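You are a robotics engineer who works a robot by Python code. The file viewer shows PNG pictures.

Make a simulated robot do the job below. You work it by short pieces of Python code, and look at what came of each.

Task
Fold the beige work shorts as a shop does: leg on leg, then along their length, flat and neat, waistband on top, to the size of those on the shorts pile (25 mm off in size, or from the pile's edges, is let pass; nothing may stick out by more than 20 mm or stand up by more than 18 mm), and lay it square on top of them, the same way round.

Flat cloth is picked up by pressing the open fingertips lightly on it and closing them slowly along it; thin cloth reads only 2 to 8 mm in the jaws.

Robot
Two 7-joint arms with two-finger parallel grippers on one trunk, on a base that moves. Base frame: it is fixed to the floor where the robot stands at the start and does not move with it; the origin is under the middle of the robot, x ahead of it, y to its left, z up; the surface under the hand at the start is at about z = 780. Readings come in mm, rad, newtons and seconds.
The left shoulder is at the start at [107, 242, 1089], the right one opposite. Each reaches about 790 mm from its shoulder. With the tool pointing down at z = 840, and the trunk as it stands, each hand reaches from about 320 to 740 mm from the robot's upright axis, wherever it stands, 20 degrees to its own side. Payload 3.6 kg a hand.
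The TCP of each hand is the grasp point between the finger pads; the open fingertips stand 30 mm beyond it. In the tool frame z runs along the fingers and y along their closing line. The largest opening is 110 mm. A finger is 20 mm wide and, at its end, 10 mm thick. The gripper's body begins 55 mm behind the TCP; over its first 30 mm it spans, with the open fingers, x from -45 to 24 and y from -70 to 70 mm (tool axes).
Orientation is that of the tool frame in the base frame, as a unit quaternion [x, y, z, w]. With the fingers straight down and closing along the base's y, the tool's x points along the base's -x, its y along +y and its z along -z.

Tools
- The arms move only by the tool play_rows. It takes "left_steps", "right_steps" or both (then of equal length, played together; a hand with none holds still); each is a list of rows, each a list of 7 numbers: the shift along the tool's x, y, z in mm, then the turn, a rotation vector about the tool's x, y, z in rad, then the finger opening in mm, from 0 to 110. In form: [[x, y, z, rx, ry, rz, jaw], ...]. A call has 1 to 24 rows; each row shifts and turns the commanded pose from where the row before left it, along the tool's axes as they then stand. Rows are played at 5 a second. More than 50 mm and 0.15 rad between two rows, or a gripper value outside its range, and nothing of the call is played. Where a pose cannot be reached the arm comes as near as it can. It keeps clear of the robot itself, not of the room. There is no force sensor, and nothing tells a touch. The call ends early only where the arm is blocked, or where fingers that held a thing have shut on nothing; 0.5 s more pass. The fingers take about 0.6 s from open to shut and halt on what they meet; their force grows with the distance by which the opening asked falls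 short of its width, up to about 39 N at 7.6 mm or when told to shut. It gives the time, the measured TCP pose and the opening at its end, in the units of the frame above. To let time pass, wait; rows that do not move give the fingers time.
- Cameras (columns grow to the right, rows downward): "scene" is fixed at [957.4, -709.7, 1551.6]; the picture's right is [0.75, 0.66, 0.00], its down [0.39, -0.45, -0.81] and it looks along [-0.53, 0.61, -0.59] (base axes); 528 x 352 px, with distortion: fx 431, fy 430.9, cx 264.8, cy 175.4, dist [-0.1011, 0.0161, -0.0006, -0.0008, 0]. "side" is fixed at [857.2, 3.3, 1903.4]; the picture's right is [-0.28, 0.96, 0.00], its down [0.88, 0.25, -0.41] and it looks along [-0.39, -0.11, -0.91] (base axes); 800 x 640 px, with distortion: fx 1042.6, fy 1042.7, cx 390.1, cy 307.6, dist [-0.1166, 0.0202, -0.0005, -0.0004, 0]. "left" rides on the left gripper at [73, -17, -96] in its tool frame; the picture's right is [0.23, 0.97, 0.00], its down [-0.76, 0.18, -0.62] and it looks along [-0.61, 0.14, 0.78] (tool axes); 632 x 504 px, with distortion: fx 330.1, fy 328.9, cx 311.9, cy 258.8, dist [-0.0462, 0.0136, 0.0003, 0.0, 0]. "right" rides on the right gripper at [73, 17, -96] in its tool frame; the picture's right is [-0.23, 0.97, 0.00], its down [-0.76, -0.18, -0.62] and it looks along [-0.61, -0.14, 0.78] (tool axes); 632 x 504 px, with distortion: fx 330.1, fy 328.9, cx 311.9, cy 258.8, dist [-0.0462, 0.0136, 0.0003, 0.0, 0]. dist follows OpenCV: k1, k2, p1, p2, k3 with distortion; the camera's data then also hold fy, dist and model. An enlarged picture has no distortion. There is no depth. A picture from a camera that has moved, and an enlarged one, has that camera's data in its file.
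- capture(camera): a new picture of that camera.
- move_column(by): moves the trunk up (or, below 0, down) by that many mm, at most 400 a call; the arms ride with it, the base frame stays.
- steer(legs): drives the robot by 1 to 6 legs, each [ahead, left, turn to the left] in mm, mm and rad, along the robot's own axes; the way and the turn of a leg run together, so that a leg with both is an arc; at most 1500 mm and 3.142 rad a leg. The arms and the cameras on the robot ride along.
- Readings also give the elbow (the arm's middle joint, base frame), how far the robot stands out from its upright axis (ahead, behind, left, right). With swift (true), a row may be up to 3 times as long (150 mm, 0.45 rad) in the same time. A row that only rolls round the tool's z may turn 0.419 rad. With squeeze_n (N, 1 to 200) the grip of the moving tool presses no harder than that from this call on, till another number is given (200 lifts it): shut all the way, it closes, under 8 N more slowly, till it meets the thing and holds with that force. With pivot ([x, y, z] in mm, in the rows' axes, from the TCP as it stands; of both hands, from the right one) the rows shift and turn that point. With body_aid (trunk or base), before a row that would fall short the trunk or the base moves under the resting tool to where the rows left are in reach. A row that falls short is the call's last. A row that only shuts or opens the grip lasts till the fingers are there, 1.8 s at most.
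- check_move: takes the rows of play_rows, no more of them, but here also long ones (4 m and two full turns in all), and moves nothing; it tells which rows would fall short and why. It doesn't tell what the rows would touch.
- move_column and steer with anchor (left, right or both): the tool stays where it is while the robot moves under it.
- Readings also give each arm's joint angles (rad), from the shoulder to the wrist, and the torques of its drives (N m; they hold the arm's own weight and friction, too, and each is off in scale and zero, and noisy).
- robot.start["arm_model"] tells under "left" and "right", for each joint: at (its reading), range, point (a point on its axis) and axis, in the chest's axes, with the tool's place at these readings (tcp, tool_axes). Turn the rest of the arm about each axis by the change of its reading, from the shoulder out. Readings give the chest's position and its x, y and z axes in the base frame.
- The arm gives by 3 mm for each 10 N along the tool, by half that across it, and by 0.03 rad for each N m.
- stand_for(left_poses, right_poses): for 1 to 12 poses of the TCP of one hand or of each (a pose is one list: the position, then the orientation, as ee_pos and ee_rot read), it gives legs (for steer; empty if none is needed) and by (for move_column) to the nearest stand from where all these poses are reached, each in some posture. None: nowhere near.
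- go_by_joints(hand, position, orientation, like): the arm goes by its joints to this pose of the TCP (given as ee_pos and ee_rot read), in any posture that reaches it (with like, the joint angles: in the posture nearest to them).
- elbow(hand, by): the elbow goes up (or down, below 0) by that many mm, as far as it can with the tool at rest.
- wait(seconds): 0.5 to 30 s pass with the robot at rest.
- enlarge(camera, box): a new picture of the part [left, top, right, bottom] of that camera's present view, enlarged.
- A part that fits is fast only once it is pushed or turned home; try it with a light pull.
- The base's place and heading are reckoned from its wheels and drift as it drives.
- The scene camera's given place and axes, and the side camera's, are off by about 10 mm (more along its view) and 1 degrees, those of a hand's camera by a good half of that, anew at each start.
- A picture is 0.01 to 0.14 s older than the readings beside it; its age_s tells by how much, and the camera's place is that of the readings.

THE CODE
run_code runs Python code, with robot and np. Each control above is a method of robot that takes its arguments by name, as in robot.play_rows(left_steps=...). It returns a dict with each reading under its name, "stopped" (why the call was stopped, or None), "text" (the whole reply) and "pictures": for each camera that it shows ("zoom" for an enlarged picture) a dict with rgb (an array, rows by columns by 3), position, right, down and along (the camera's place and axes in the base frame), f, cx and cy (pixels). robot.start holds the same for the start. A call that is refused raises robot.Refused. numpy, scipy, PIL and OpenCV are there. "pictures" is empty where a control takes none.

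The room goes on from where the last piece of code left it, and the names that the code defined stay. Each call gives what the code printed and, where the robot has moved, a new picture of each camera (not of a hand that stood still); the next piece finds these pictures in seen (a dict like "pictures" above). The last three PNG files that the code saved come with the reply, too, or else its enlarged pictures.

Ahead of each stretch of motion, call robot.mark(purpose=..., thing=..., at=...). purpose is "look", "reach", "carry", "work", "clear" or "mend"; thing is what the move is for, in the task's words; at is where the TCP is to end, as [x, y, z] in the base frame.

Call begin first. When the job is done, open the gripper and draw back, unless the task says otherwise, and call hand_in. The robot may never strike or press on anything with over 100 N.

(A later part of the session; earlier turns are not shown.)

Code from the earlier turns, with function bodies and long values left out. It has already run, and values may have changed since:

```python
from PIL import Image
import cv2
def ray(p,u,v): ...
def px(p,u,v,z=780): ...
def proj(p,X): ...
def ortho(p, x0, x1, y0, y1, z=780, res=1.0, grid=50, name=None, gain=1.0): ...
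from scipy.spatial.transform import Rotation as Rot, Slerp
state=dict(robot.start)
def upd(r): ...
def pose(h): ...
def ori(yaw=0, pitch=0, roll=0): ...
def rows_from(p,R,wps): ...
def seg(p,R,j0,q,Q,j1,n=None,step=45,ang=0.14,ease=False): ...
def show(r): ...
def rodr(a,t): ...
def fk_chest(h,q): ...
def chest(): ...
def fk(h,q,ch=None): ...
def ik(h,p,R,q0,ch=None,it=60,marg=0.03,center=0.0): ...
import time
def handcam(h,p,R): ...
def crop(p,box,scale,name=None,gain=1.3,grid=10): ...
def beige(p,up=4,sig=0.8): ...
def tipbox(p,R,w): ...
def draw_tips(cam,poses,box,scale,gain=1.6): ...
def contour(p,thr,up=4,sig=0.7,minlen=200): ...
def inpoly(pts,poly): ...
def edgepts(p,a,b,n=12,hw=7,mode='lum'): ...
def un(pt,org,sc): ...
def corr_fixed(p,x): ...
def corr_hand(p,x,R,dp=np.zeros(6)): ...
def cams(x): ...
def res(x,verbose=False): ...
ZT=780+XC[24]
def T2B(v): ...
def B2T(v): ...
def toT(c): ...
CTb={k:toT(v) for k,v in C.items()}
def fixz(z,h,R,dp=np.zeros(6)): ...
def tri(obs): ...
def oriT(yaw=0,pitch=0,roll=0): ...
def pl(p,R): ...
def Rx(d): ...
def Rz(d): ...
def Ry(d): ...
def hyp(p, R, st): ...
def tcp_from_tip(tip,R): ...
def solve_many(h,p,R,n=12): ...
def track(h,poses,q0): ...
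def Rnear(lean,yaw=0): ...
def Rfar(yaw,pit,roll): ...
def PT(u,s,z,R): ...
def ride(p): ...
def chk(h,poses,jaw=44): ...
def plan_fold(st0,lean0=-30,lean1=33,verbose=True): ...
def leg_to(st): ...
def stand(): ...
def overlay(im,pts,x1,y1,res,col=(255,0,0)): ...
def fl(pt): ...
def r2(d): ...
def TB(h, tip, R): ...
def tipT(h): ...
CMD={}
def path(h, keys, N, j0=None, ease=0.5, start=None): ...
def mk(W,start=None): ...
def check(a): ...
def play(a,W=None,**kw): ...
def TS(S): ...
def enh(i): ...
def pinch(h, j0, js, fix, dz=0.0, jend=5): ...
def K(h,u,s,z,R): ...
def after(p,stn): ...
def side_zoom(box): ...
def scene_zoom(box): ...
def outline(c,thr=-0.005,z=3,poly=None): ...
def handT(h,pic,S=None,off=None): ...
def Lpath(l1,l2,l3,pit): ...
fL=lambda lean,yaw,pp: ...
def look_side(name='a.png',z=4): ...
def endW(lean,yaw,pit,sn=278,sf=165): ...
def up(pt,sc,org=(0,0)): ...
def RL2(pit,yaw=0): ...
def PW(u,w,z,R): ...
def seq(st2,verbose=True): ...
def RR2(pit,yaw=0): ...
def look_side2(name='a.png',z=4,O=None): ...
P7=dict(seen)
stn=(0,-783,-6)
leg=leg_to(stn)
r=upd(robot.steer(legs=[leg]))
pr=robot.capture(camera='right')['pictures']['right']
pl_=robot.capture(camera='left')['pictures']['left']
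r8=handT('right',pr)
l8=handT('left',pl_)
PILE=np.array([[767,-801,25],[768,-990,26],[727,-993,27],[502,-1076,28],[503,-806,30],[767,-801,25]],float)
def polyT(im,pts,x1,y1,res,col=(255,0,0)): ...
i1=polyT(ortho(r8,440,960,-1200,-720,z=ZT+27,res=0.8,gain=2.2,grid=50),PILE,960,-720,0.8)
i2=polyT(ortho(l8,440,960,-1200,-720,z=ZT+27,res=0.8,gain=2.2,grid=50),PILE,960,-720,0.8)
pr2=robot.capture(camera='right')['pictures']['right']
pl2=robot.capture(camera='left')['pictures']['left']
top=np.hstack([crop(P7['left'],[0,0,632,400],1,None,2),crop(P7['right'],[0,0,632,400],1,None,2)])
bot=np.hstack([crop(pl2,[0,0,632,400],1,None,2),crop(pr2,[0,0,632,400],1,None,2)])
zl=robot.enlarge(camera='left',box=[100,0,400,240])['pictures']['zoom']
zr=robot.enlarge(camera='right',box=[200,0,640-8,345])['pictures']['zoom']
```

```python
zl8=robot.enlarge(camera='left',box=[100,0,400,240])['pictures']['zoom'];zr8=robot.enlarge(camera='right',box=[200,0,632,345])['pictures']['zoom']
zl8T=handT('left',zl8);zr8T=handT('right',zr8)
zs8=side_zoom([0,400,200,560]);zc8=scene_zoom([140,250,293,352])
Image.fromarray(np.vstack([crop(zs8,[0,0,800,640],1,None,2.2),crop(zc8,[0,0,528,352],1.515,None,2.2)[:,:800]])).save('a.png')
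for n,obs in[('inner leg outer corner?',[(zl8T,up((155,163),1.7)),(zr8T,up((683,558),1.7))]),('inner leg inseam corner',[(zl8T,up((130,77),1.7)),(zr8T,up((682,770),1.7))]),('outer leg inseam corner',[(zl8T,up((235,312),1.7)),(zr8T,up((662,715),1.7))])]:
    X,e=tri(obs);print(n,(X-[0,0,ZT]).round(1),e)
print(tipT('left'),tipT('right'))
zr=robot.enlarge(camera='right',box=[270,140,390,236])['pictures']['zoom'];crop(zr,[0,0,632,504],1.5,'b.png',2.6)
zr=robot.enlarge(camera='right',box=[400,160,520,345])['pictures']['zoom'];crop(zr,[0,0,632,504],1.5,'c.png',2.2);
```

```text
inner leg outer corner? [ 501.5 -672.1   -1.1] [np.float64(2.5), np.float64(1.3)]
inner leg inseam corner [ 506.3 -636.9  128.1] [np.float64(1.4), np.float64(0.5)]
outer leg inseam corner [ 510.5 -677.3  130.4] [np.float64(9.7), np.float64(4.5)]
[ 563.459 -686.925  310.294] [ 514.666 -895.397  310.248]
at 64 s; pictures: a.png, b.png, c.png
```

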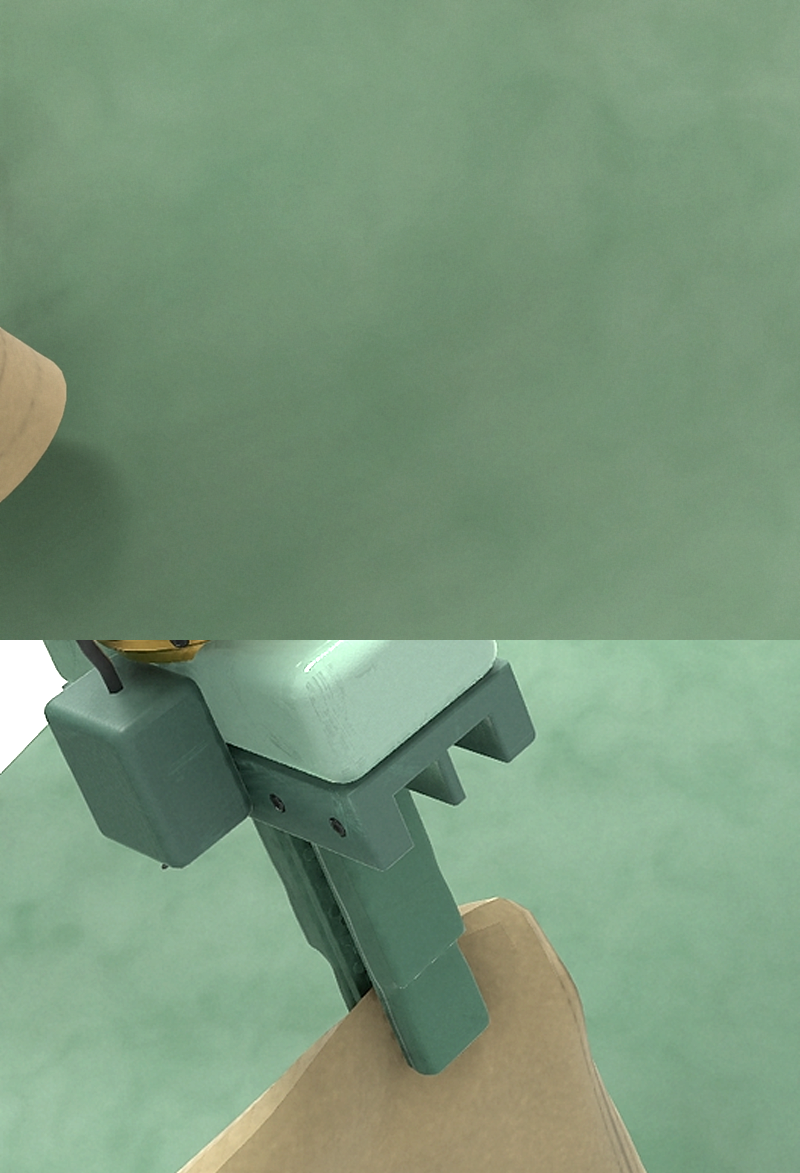

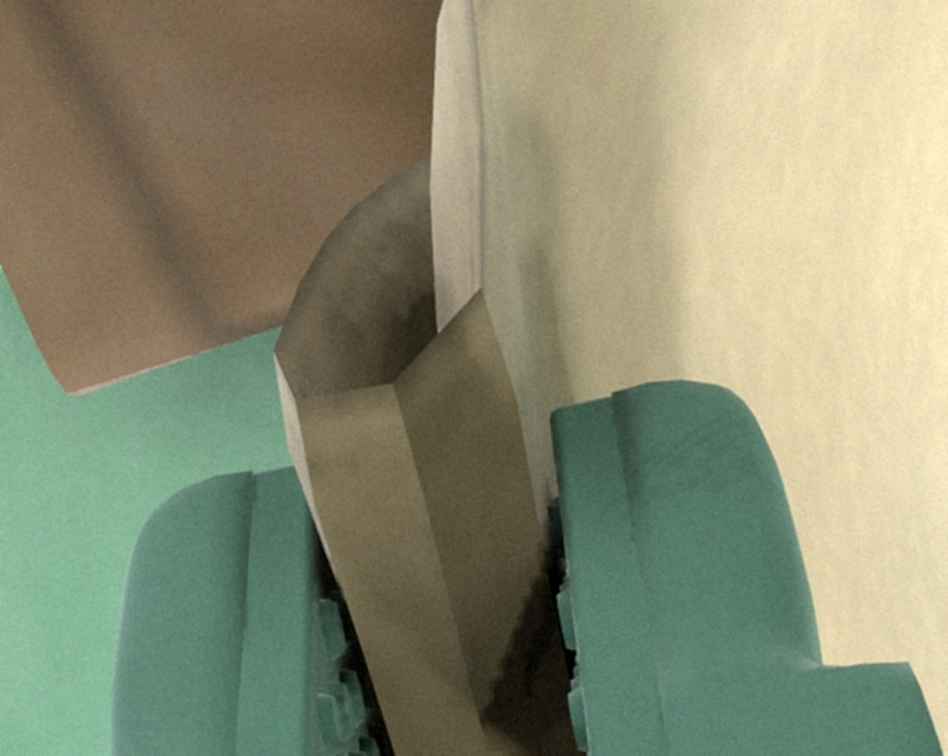

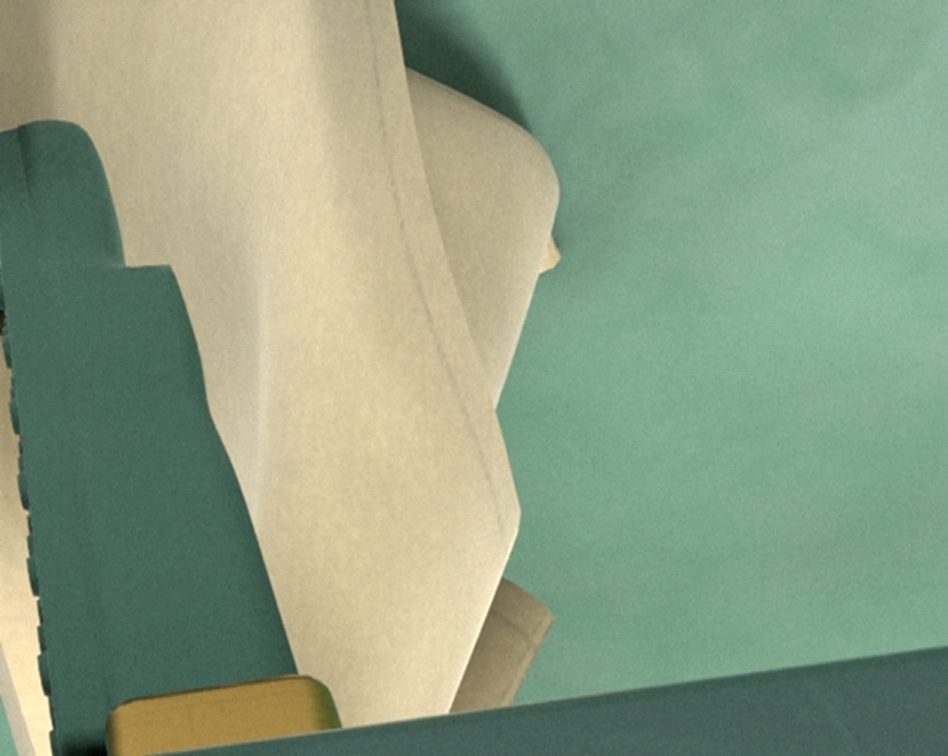

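```python
CMD['left']=pose('left');CMD['right']=pose('right')
tl,tr_=tipT('left'),tipT('right');DH=np.linalg.norm(tl-tr_);print(DH)
yaw0=np.degrees(np.arctan2(tl[0]-tr_[0],tl[1]-tr_[1]));print(yaw0)
def swing(Lp,ang,yaw,pit,leanL,leanR,d=None):
    d=d or DH
    v=Rz(-yaw).apply([0,-np.cos(np.radians(ang)),-np.sin(np.radians(ang))])*d
    return TB('left',Lp,Rz(-yaw)*Rx(leanL)*RL2(pit)),TB('right',np.array(Lp)+v,Rz(-yaw)*Rx(leanR)*RR2(pit))
ks=[(0.25,swing([558,-660,345],8,11,19,2,8)),(0.6,swing([545,-560,352],38,5,12,8,38)),(1,swing([535,-475,352],68,0,5,14,66,DH-2))]
N=22
W={'left':path('left',[(t,*k[0],0) for t,k in ks],N,ease=0.7),'right':path('right',[(t,*k[1],0) for t,k in ks],N,ease=0.7)}
a=mk(W)
print([round(float(np.linalg.norm((l[0]+l[1].apply([0,0,30]))-(r_[0]+r_[1].apply([0,0,30]))))) for l,r_ in zip(W['left'],W['right'])])
for h in W:
    for o in track(h,[(p,R) for p,R,_ in W[h]][3::6],state[h+'_joint angles']): print(h,*o)
ok=check(a)
for c in('scene','side'):
    print(c,proj(CTb[c],[[535,-475,ZT+352],[535,-555,ZT+155],[500,-470,ZT+40]]).round())
```

```text
214.1057106852036
13.17314906444462
left 22 max step 19.2 0.039
right 22 max step 34.1 0.112
[210, 210, 211, 211, 211, 211, 210, 208, 207, 207, 208, 209, 210, 210, 210, 210, 209, 209, 208, 208, 208, 209]
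left [ 2.29  0.62 -1.46  1.72  2.42 -2.1   0.14] 0.0 0.0 [ 473. -315. 1216.]
left [ 2.46  0.7  -1.62  1.66  2.64 -2.25  0.13] 0.0 0.0 [ 437. -299. 1243.]
left [ 2.64  0.81 -1.89  1.62  2.79 -2.39  0.1 ] 0.0 0.0 [ 393. -277. 1256.]
left [ 2.77  0.8  -2.12  1.58  2.83 -2.37 -0.  ] 0.1 0.1 [ 375. -281. 1273.]
right [ 2.23  0.37 -1.38  1.69 -2.28  2.21  2.25] 0.0 0.0 [  619. -1027.  1218.]
right [ 1.98  0.33 -1.25  1.72 -2.16  1.81  2.52] 0.0 0.0 [  643. -1013.  1148.]
right [ 1.47  0.08 -1.12  1.56 -2.18  1.22  2.57] 0.0 0.0 [ 631. -938.  997.]
right [ 1.33 -0.13 -1.1   1.26 -1.97  0.95  2.32] 0.0 0.0 [ 599. -877.  960.]
every row is in reach
scene [[275. 195.]
 [252. 313.]
 [258. 308.]]
side [[ 64. 349.]
 [ 42. 420.]
 [156. 425.]]
at 64 s; pictures: scene, side
```

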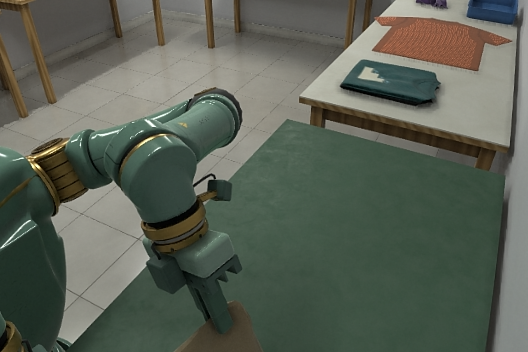

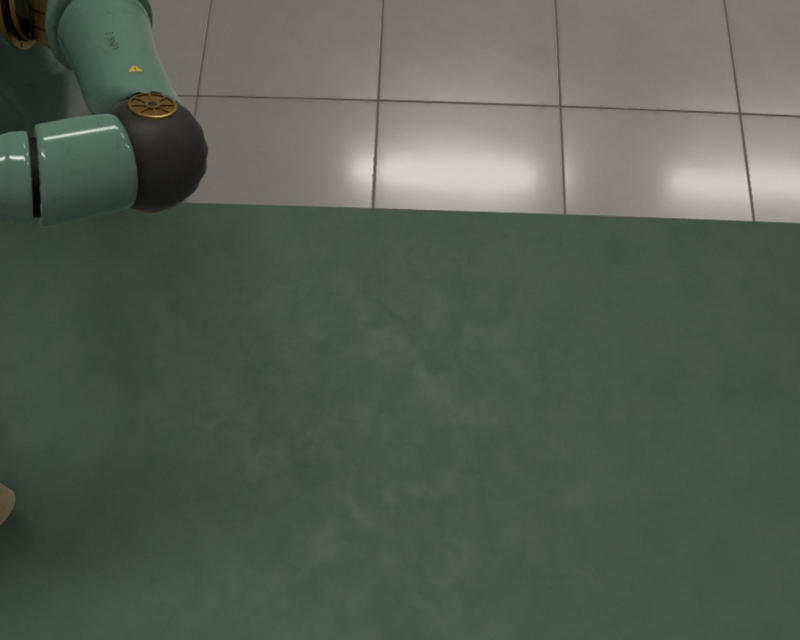

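```python
robot.mark(purpose='mend',thing='beige work shorts (inner leg slipped from the right hand)',at=[float(v) for v in W['right'][-1][0]])
r=play(a,W)
```

```text
stopped None t 68.8 chest [279.8, -750.2, 1093.8]
left tip [ 534.8 -476.1  350.5] width 6.1 q [2.698, 0.831, -2.0, 1.587, 2.862, -2.482, 0.108] tau [19.27, -7.47, 4.54, -2.25, -0.6, -0.74, -0.05]
   off from aim [-0.2 -1.1 -1.5] [ 0.001 -0.002  0.001]
right tip [ 534.6 -554.9  157. ] width 11.0 q [1.183, -0.227, -0.867, 1.274, -2.248, 1.169, 2.203] tau [13.37, -4.01, 2.6, 2.79, 0.0, -0.05, -0.02]
   off from aim [-0.4 -0.5  1.5] [ 0.005  0.    -0.002]
at 69 s; pictures: scene, right, left, side
```

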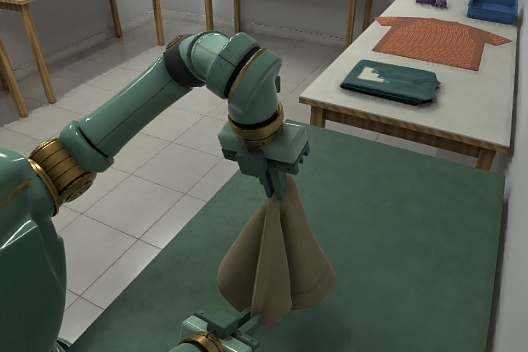

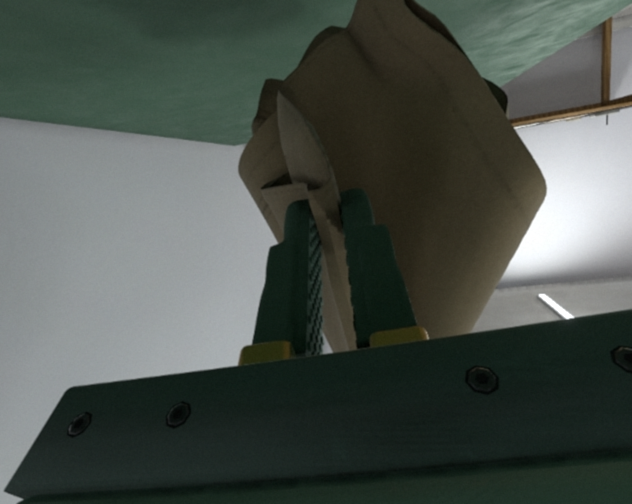

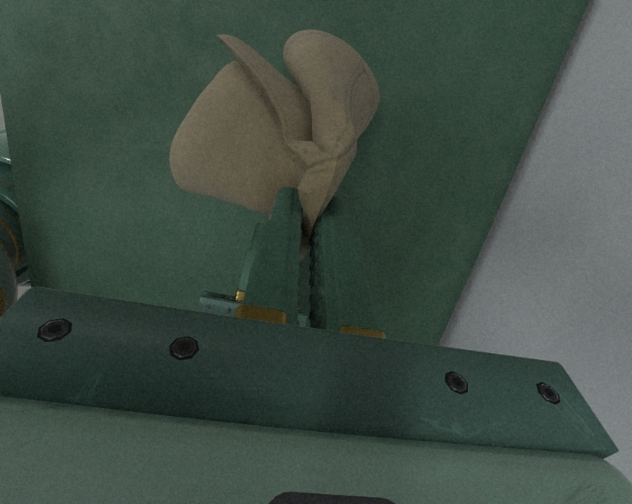

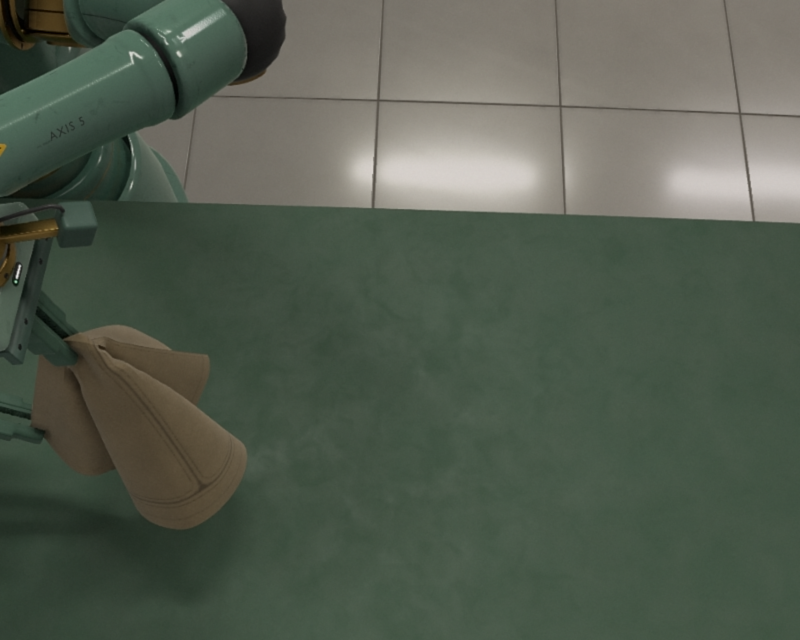

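```python
P9=dict(seen);S9={h:(*pose(h),state[h+'_width']) for h in('left','right')}
zr9=robot.enlarge(camera='right',box=[200,0,520,255])['pictures']['zoom']
im=(np.clip(zr9['rgb']/255.*2.4,0,1)**0.7*255).astype(np.uint8);Image.fromarray(im).resize((1138,907),Image.LANCZOS).save('a.png')
zc9=scene_zoom([160,190,390,343]);crop(zc9,[0,0,528,352],2.2,'b.png',2.0)
zs9=side_zoom([0,310,290,542]);crop(zs9,[0,0,800,640],1.3,'c.png',2.0);
```

```text
at 71 s; pictures: a.png, b.png, c.png
```

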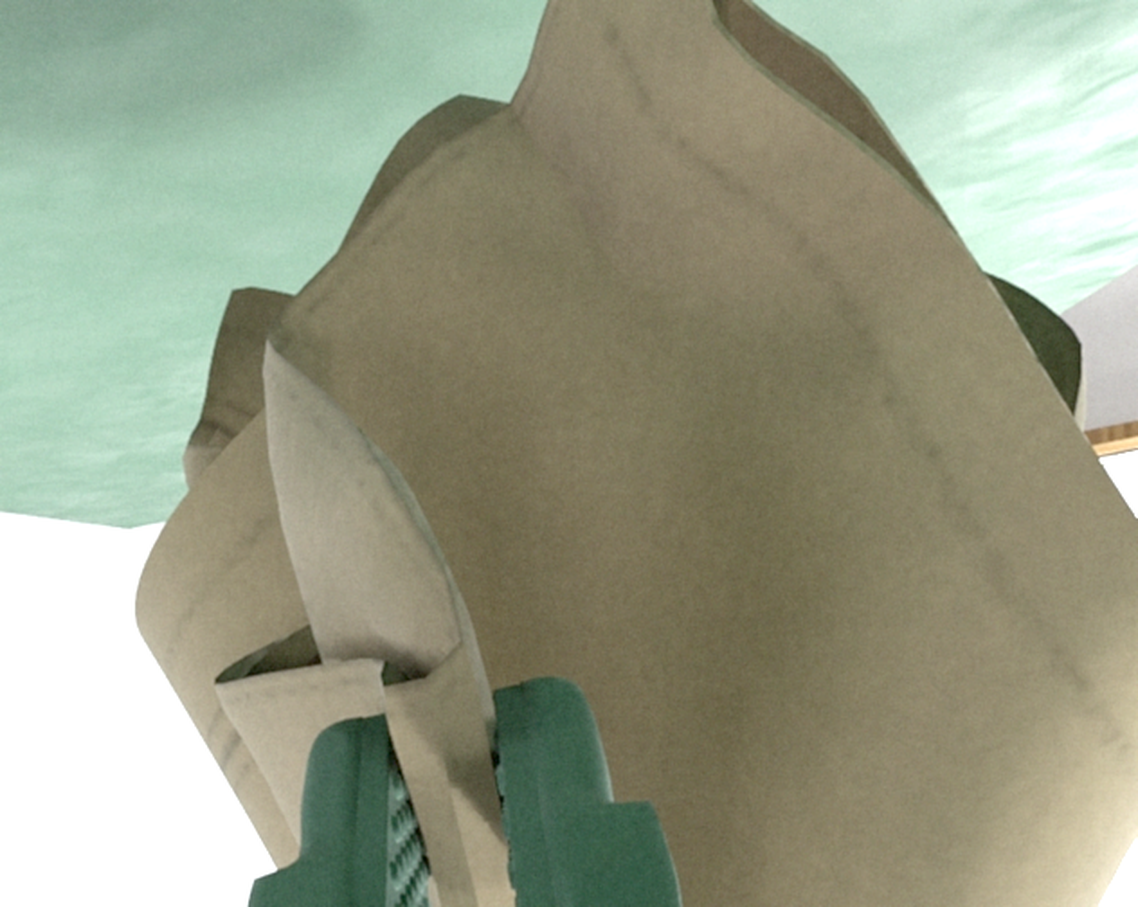

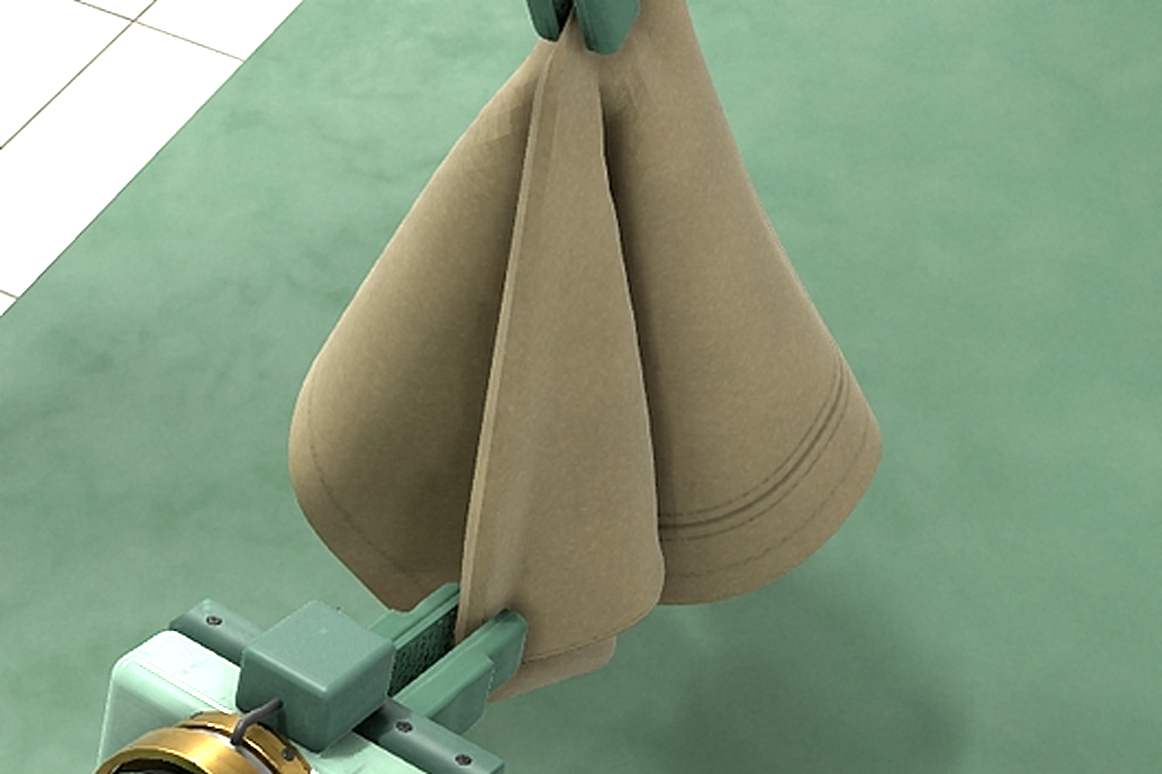

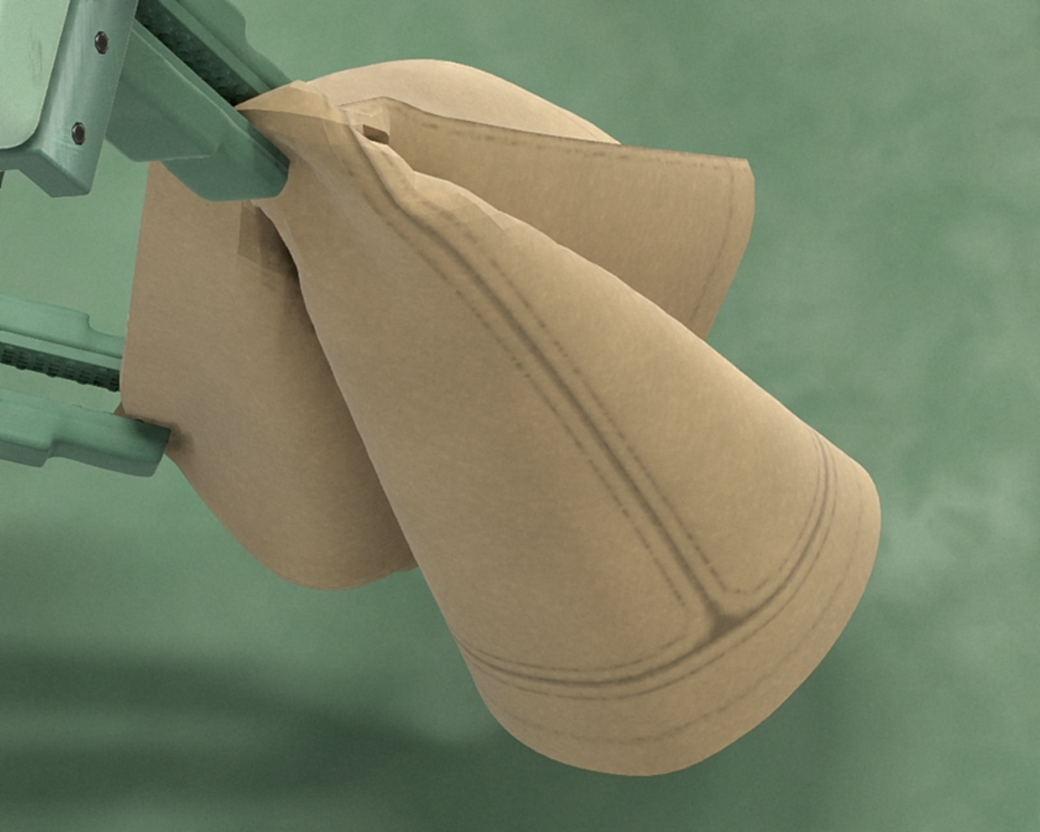

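```python
st=stand();stn=(-4,-345,0)
for h in('left','right'): print(h,after(tipT(h),stn).round(),'elbow',after(B2T(state[h+'_elbow']),stn).round())
leg=leg_to(stn);print(leg)
robot.mark(purpose='mend',thing='beige work shorts (back to the free table to fold anew)',at=[float(v) for v in T2B(after(B2T(pose('left')[0]),stn))])
r=upd(robot.steer(legs=[leg]));print(r['stopped'],r['t'],stand(),tipT('left').round(1),tipT('right').round(1),r['left_width'],r['right_width'])
```

```text
left [500.  18. 351.] elbow [ 258.  112. 1259.]
right [507. -60. 157.] elbow [ 355. -491.  928.]
[-23.770628669490662, 445.88334642306006, 0.09282579855063552]
None 74.2 [  -2.4 -337.4    0.1] [501.2  26.4 350.6] [508.3 -51.9 157.1] 6.1 8.8
at 74 s; pictures: scene, right, left, side
```

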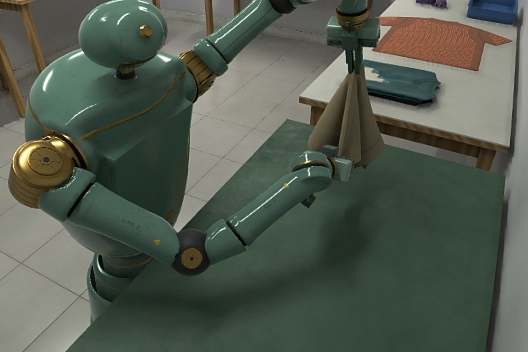

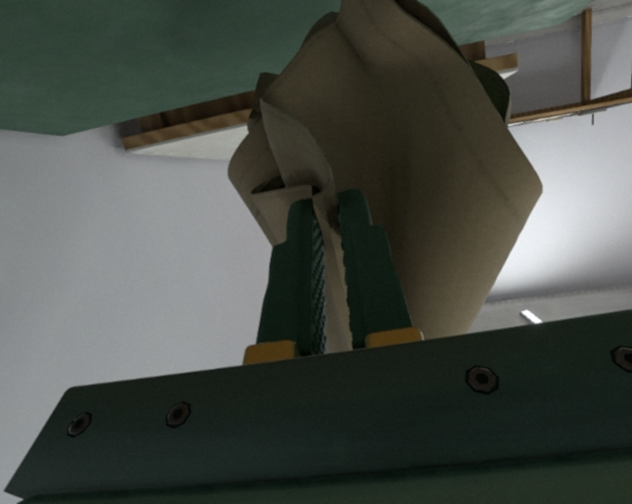

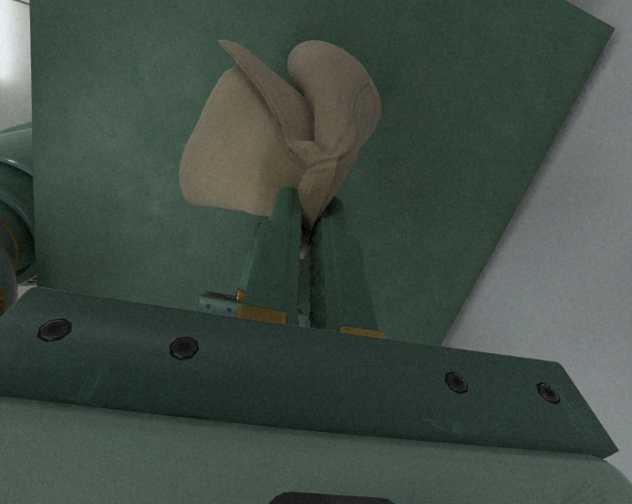

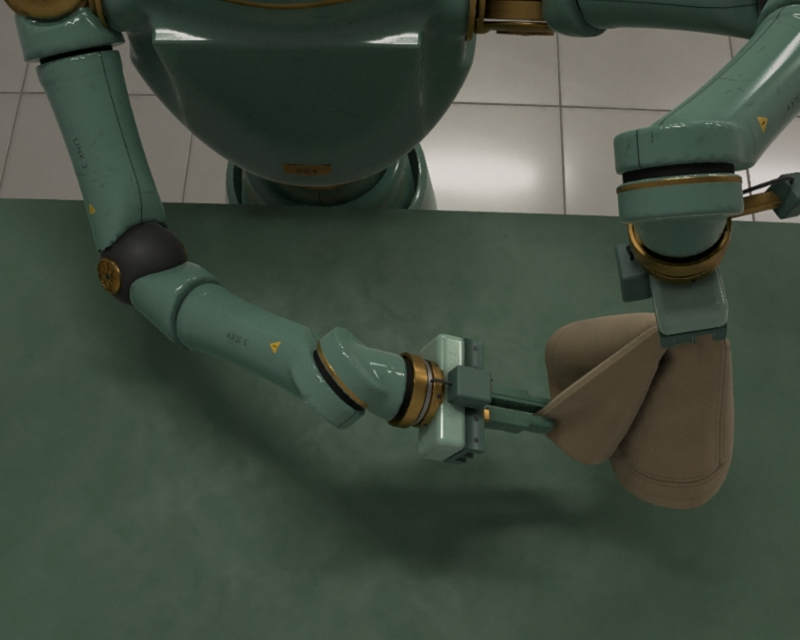

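```python
r=upd(robot.wait(seconds=0.5)) if False else None
def HD(az,pit,roll=0):
    # fingers point to azimuth az (deg, 0 ahead, + left), pit from straight down; camera on top for roll 0
    return ori(180+az,-pit)*Rot.from_euler('z',roll,degrees=True)
def pair(Lp,ang,d,du=0):
    v=np.array([du,-np.cos(np.radians(ang))*d,-np.sin(np.radians(ang))*d]);return np.array(Lp,float),np.array(Lp)+v
k1=pair([505,-15,358],40,203);k2=pair([510,-70,372],5,203);k3=pair([505,-135,385],-35,196,10)
N=20
W={'left':path('left',[(0.3,*TB('left',k1[0],Rx(6)*RL2(10)),0),(0.62,*TB('left',k2[0],Rx(-8)*RL2(15)),0),(1,*TB('left',k3[0],Rx(-35)*RL2(15)),0)],N,ease=0.5),
   'right':path('right',[(0.3,*TB('right',k1[1],Rx(38)*RR2(10)),0),(0.62,*TB('right',k2[1],Rx(4)*RR2(20)),0),(1,*TB('right',k3[1],HD(-40,42,20)),0)],N,ease=0.5)}
a=mk(W)
print([round(float(np.linalg.norm((l[0]+l[1].apply([0,0,30]))-(r_[0]+r_[1].apply([0,0,30]))))) for l,r_ in zip(W['left'],W['right'])])
N2=20
W2={'right':path('right',[(0.35,*TB('right',[530,-310,570],HD(5,55)),0),(0.7,*TB('right',[495,-320,640],HD(50,70)),0),(1,*TB('right',[460,-325,665],HD(82,78)),0)],N2,ease=0.4,start=W['right'][-1][:2]),
    'left':path('left',[(0.3,*TB('left',[497,-95,420],Rx(-42)*RL2(12)),60),(1,*TB('left',[460,-70,440],Rx(-55)*RL2(5)),70)],N2,ease=0.4,start=W['left'][-1][:2])}
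a2=mk(W2,start={h:W[h][-1][:2] for h in W})
for h in W:
    for o in track(h,[(p,R) for p,R,_ in W[h]+W2[h]][3::4],state[h+'_joint angles']): print(h,*o)
ok=check(a)
```

```text
left 20 max step 10.2 0.07
right 20 max step 32.5 0.128
[204, 202, 201, 200, 199, 199, 199, 198, 198, 199, 199, 199, 198, 196, 195, 193, 193, 193, 194, 195]
right 20 max step 14.3 0.165
left 20 max step 9.1 0.024
left [ 2.68  0.85 -1.93  1.62  2.82 -2.4   0.05] 0.1 0.1 [ 220.  184. 1254.]
left [ 2.62  0.87 -1.8   1.65  2.77 -2.3   0.01] 0.0 0.0 [ 223.  188. 1245.]
left [ 2.52  0.89 -1.62  1.67  2.72 -2.14  0.04] 0.0 0.0 [ 230.  194. 1229.]
left [ 2.36  0.94 -1.42  1.7   2.69 -1.95  0.04] 0.0 0.0 [ 235.  206. 1201.]
left [ 2.22  0.97 -1.26  1.74  2.66 -1.81  0.03] 0.0 0.0 [ 237.  214. 1175.]
left [ 2.2   1.   -1.2   1.66  2.76 -1.89  0.01] 0.0 0.0 [ 229.  219. 1171.]
left [ 1.87  0.91 -0.66  1.58  2.83 -2.24  0.28] 5.2 5.2 [ 262.  214. 1123.]
left [ 1.66  0.89 -0.36  1.57  2.83 -2.31  0.36] 29.6 29.6 [ 264.  215. 1085.]
left [ 1.76  1.09 -0.65  1.63  2.83 -1.92  0.04] 29.3 29.3 [ 211.  236. 1102.]
left [ 1.47  0.84 -0.09  1.61  2.83 -2.32  0.44] 46.6 46.6 [ 267.  210. 1045.]
right [ 1.41 -0.04 -1.03  1.51 -2.31  1.34  2.53] 0.0 0.0 [ 517. -423.  982.]
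right [ 1.85  0.09 -1.18  1.6  -2.24  1.71  2.63] 0.0 0.0 [ 547. -456. 1112.]
right [ 2.43  0.04 -1.5   1.34 -2.01  2.04  2.23] 0.0 0.0 [ 488. -454. 1270.]
right [ 2.76 -0.21 -1.84  0.92 -1.95  2.3   1.43] 0.0 0.0 [ 396. -397. 1327.]
right [ 2.71 -0.37 -1.64  0.62 -2.8   2.83  0.56] 3.2 3.2 [ 380. -353. 1307.]
right [ 2.84 -0.16 -1.71  0.97 -2.22  2.22  0.73] 0.0 0.1 [ 382. -417. 1346.]
right [ 2.78  0.14 -1.49  1.27 -2.14  1.86  0.44] 0.0 0.0 [ 420. -503. 1347.]
right [ 2.57  0.38 -1.15  1.42 -1.98  1.55  0.15] 0.0 0.0 [ 470. -569. 1304.]
right [ 2.39  0.42 -0.9   1.37 -1.69  1.42 -0.21] 0.0 0.0 [ 501. -577. 1264.]
right [ 2.3   0.38 -0.78  1.25 -1.48  1.46 -0.52] 0.0 0.0 [ 514. -563. 1245.]
every row is in reach
at 78 s; pictures: scene, side
```

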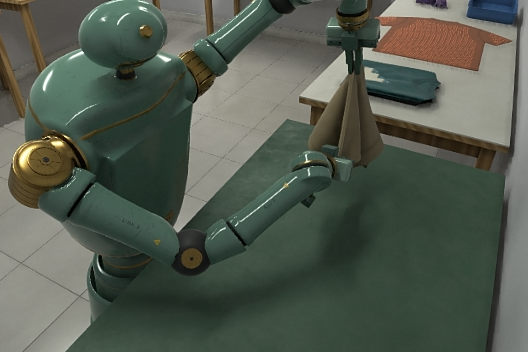

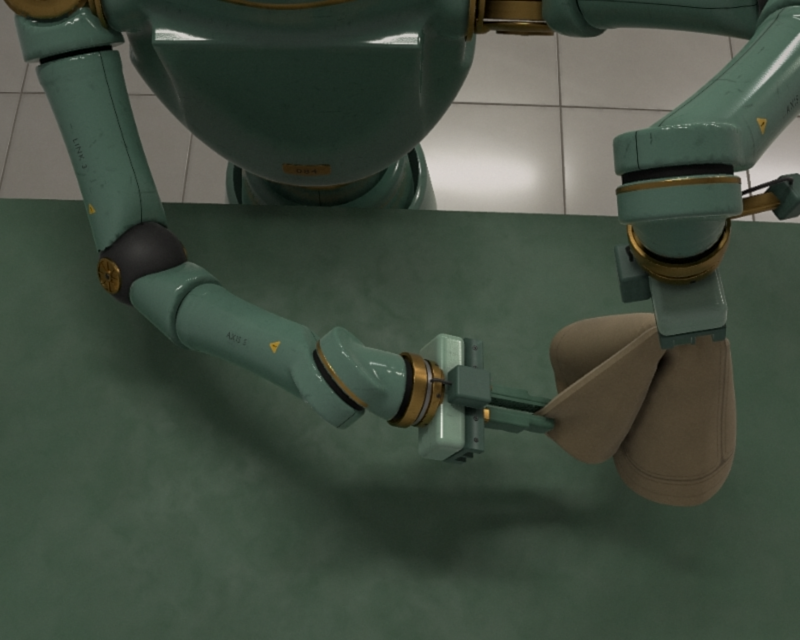

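```python
k1=pair([505,-20,358],40,203);k2=pair([512,-90,368],5,203);k3=pair([515,-170,372],-33,196,10)
N=20
W={'left':path('left',[(0.3,*TB('left',k1[0],Rx(6)*RL2(10)),0),(0.62,*TB('left',k2[0],Rx(-8)*RL2(16)),0),(1,*TB('left',k3[0],Rx(-35)*RL2(20)),0)],N,ease=0.5),
   'right':path('right',[(0.3,*TB('right',k1[1],Rx(38)*RR2(10)),0),(0.62,*TB('right',k2[1],Rx(4)*RR2(22)),0),(1,*TB('right',k3[1],HD(-25,45,30)),0)],N,ease=0.5)}
a=mk(W)
print([round(float(np.linalg.norm((l[0]+l[1].apply([0,0,30]))-(r_[0]+r_[1].apply([0,0,30]))))) for l,r_ in zip(W['left'],W['right'])])
if check(a):
    robot.mark(purpose='mend',thing='beige work shorts (hang from the side seam)',at=[float(v) for v in W['right'][-1][0]])
    r=play(a,W)
```

```text
left 20 max step 13.3 0.071
right 20 max step 33.6 0.13
[204, 202, 201, 200, 200, 199, 199, 198, 198, 199, 199, 199, 199, 197, 196, 194, 193, 193, 194, 195]
every row is in reach
stopped None t 83.2 chest [165.7, -303.8, 1093.8]
left tip [ 514.8 -170.8  372.1] width 5.0 q [2.342, 0.949, -1.461, 1.847, 2.489, -1.532, 0.002] tau [16.29, -4.27, 4.4, -1.79, 0.01, 0.66, -0.13]
   off from aim [-0.2 -0.7 -0. ] [-0.005 -0.001 -0.   ]
right tip [ 525.2 -334.5  479.2] width 3.6 q [2.768, -0.035, -1.7, 1.206, -2.251, 2.276, 1.229] tau [12.1, 5.43, 3.67, -4.99, -0.76, -0.68, -0.06]
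   off from aim [ 0.2 -0.2  0.4] [-0.     0.001  0.003]
at 83 s; pictures: scene, right, left, side
```

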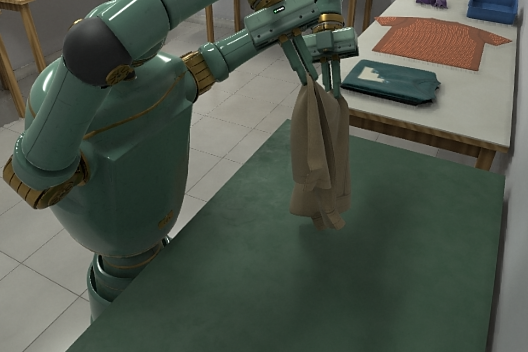

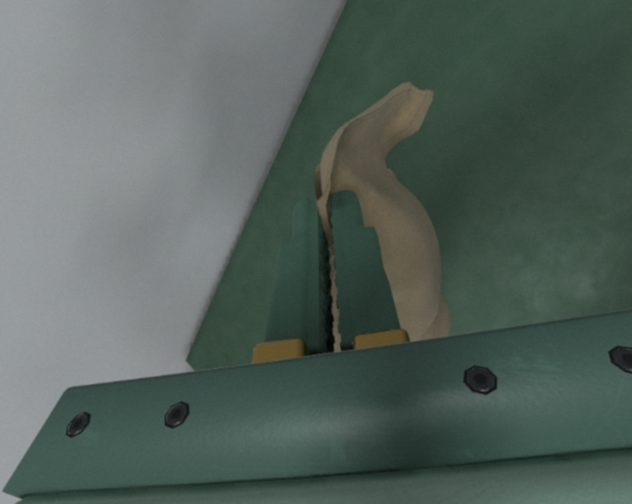

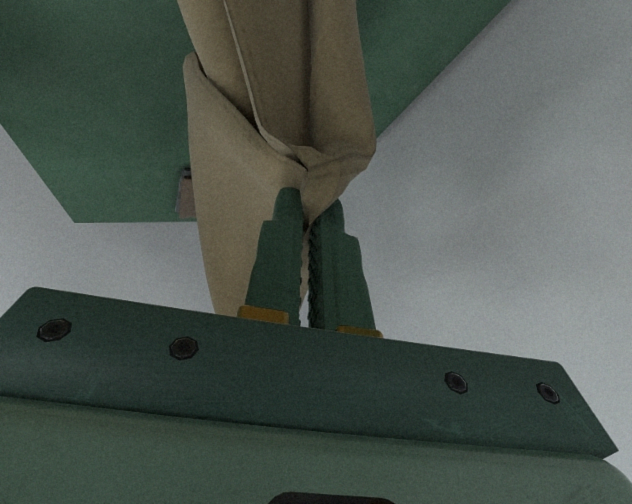

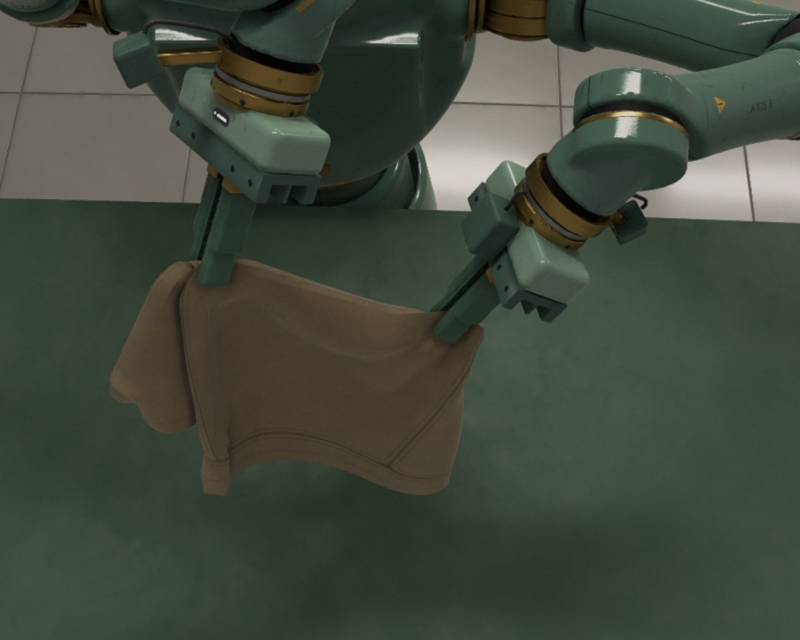

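```python
N2=24
W={'right':path('right',[(0.15,*TB('right',[527,-335,500],HD(-21,47,24)),0),(0.45,*TB('right',[520,-335,590],HD(18,60,8)),0),(0.75,*TB('right',[490,-335,650],HD(60,72)),0),(1,*TB('right',[460,-335,665],HD(88,78)),0)],N2,ease=0.3,start=CMD['right']),
    'left':path('left',[(0.15,*TB('left',[514,-168,368],Rx(-36)*RL2(20)),50),(0.5,*TB('left',[490,-75,410],Rx(-45)*RL2(20)),70),(1,*TB('left',[450,-70,410],Rx(-62)*RL2(20)),70)],N2,ease=0.3,start=CMD['left'])}
js=[12,26,40,52,62,70]+[70]*18
W['left']=[(p,R,j) for (p,R,_),j in zip(W['left'],js)]
a=mk(W,start=CMD)
for h in W:
    for o in track(h,[(p,R) for p,R,_ in W[h]][3::4],state[h+'_joint angles']): print(h,*o)
if check(a):
    robot.mark(purpose='mend',thing='beige work shorts (hang from the side seam)',at=[float(v) for v in W['right'][-1][0]])
    r=play(a,W)
```

```text
right 24 max step 15.1 0.167
left 24 max step 17.5 0.029
right [ 2.82 -0.03 -1.73  1.19 -2.17  2.19  1.12] 0.0 0.0 [ 402. -454. 1349.]
right [ 2.82  0.13 -1.61  1.32 -2.16  1.98  0.86] 0.0 0.0 [ 410. -501. 1353.]
right [ 2.68  0.35 -1.31  1.44 -2.08  1.68  0.42] 0.0 0.0 [ 450. -564. 1324.]
right [ 2.48  0.45 -1.03  1.4  -1.82  1.47 -0.04] 0.0 0.0 [ 486. -587. 1282.]
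right [ 2.35  0.42 -0.86  1.28 -1.57  1.46 -0.41] 0.0 0.0 [ 506. -577. 1256.]
right [ 2.29  0.37 -0.77  1.15 -1.4   1.54 -0.69] 0.0 0.0 [ 515. -559. 1244.]
left [ 2.28  0.96 -1.39  1.86  2.47 -1.55  0.02] 0.0 0.0 [ 237.  211. 1184.]
left [ 2.24  1.06 -1.31  1.84  2.56 -1.62 -0.03] 0.0 0.0 [ 213.  225. 1169.]
left [ 2.17  1.18 -1.16  1.77  2.72 -1.74 -0.08] 0.0 0.0 [ 180.  237. 1149.]
left [ 2.1   1.28 -1.08  1.76  2.8  -1.72 -0.13] 0.0 0.0 [ 154.  244. 1134.]
left [ 2.    1.36 -1.01  1.84  2.82 -1.58 -0.19] 0.0 0.0 [ 133.  247. 1121.]
left [ 1.9   1.42 -0.96  1.93  2.82 -1.44 -0.25] 0.0 0.0 [ 115.  247. 1112.]
every row is in reach
Traceback (most recent call last):
  File "code66", line 12, in <module>
    r=play(a,W)
  File "code22", line 36, in play
    r=upd(robot.play_rows(**a,**kw))
          ~~~~~~~~~~~~~~~^^^^^^^^^^
Refused: row 9 steps farther than a row can; nothing moved
at 85 s; pictures: scene, side
```

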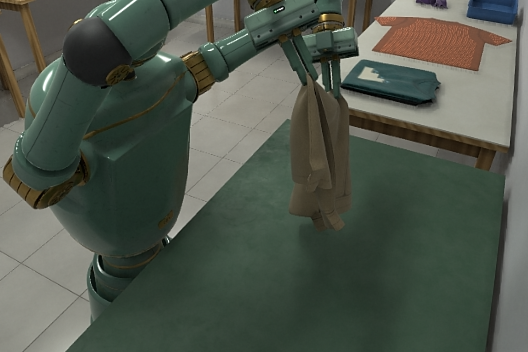

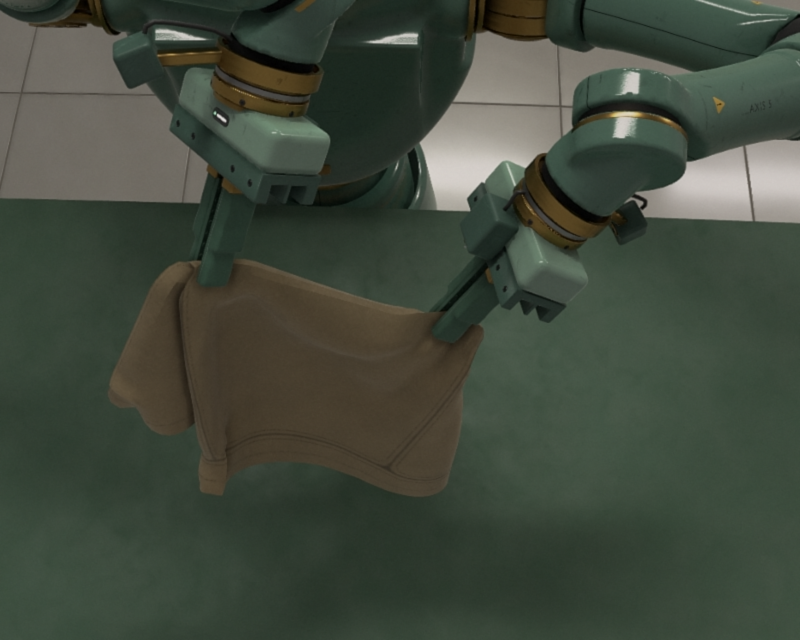

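```python
W['right']=path('right',[(0.12,*TB('right',[527,-335,500],HD(-19,47,23)),0),(0.45,*TB('right',[520,-335,590],HD(20,60,8)),0),(0.75,*TB('right',[490,-335,650],HD(59,72)),0),(1,*TB('right',[460,-335,665],HD(88,78)),0)],N2,ease=0.08,start=CMD['right'])
a=mk(W,start=CMD)
if check(a):
    robot.mark(purpose='mend',thing='beige work shorts (hang from the side seam)',at=[float(v) for v in W['right'][-1][0]])
    r=play(a,W)
```

```text
right 24 max step 12.2 0.129
left 24 max step 17.5 0.029
every row is in reach
stopped None t 90.4 chest [165.8, -303.7, 1093.1]
right tip [ 460.  -335.7  664.8] width 3.4 q [2.295, 0.37, -0.778, 1.152, -1.382, 1.539, -0.691] tau [15.4, -1.27, 4.65, -1.03, 0.41, -1.18, -0.02]
   off from aim [ 0.1 -0.7 -0.3] [0.004 0.001 0.005]
left tip [450.5 -71.  410.3] width 70.2 q [2.257, 1.438, -1.349, 1.937, 2.852, -1.389, -0.302] tau [9.63, -5.8, 4.0, -0.69, 0.29, 0.65, -0.12]
   off from aim [ 0.4 -1.1  0.4] [ 0.004 -0.     0.003]
at 90 s; pictures: scene, right, left, side
```

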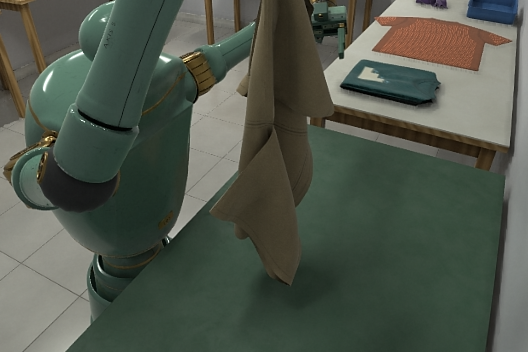

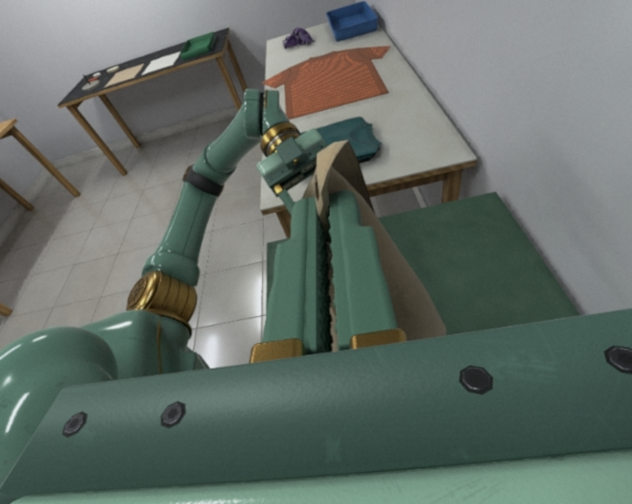

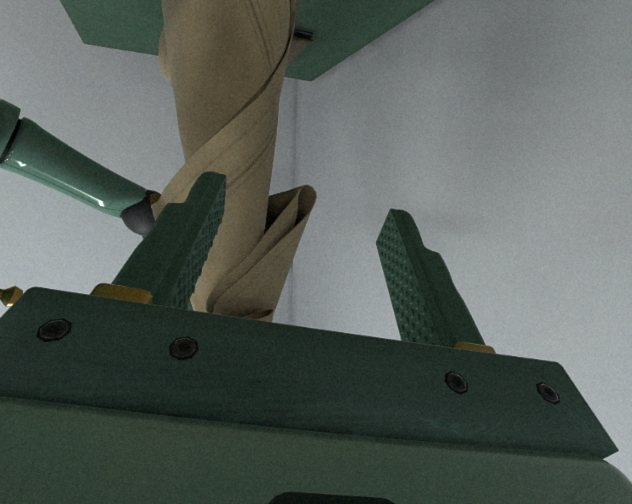

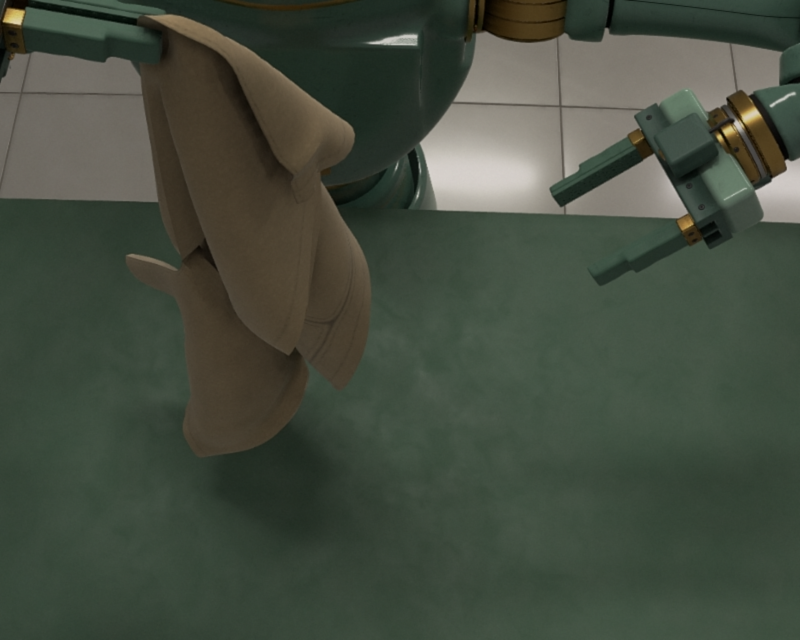

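```python
time.sleep(3)
def gam(rgb,g=2.0,gm=0.85): return (np.clip(rgb/255.*g,0,1)**gm*255).astype(np.uint8)
def big(p,name,sc,g=2.0): Image.fromarray(cv2.resize(gam(p['rgb'],g),None,fx=sc,fy=sc,interpolation=cv2.INTER_CUBIC)).save(name)
zs10=side_zoom([0,0,560,470]);big(zs10,'a.png',1.5)
zc10=scene_zoom([60,0,500,293]);big(zc10,'b.png',2.2,1.7)
zl10=robot.enlarge(camera='left',box=[20,0,440,335])['pictures']['zoom'];big(zl10,'c.png',1.8);zl10T=handT('left',zl10)
```

```text
at 96 s; pictures: a.png, b.png, c.png
```

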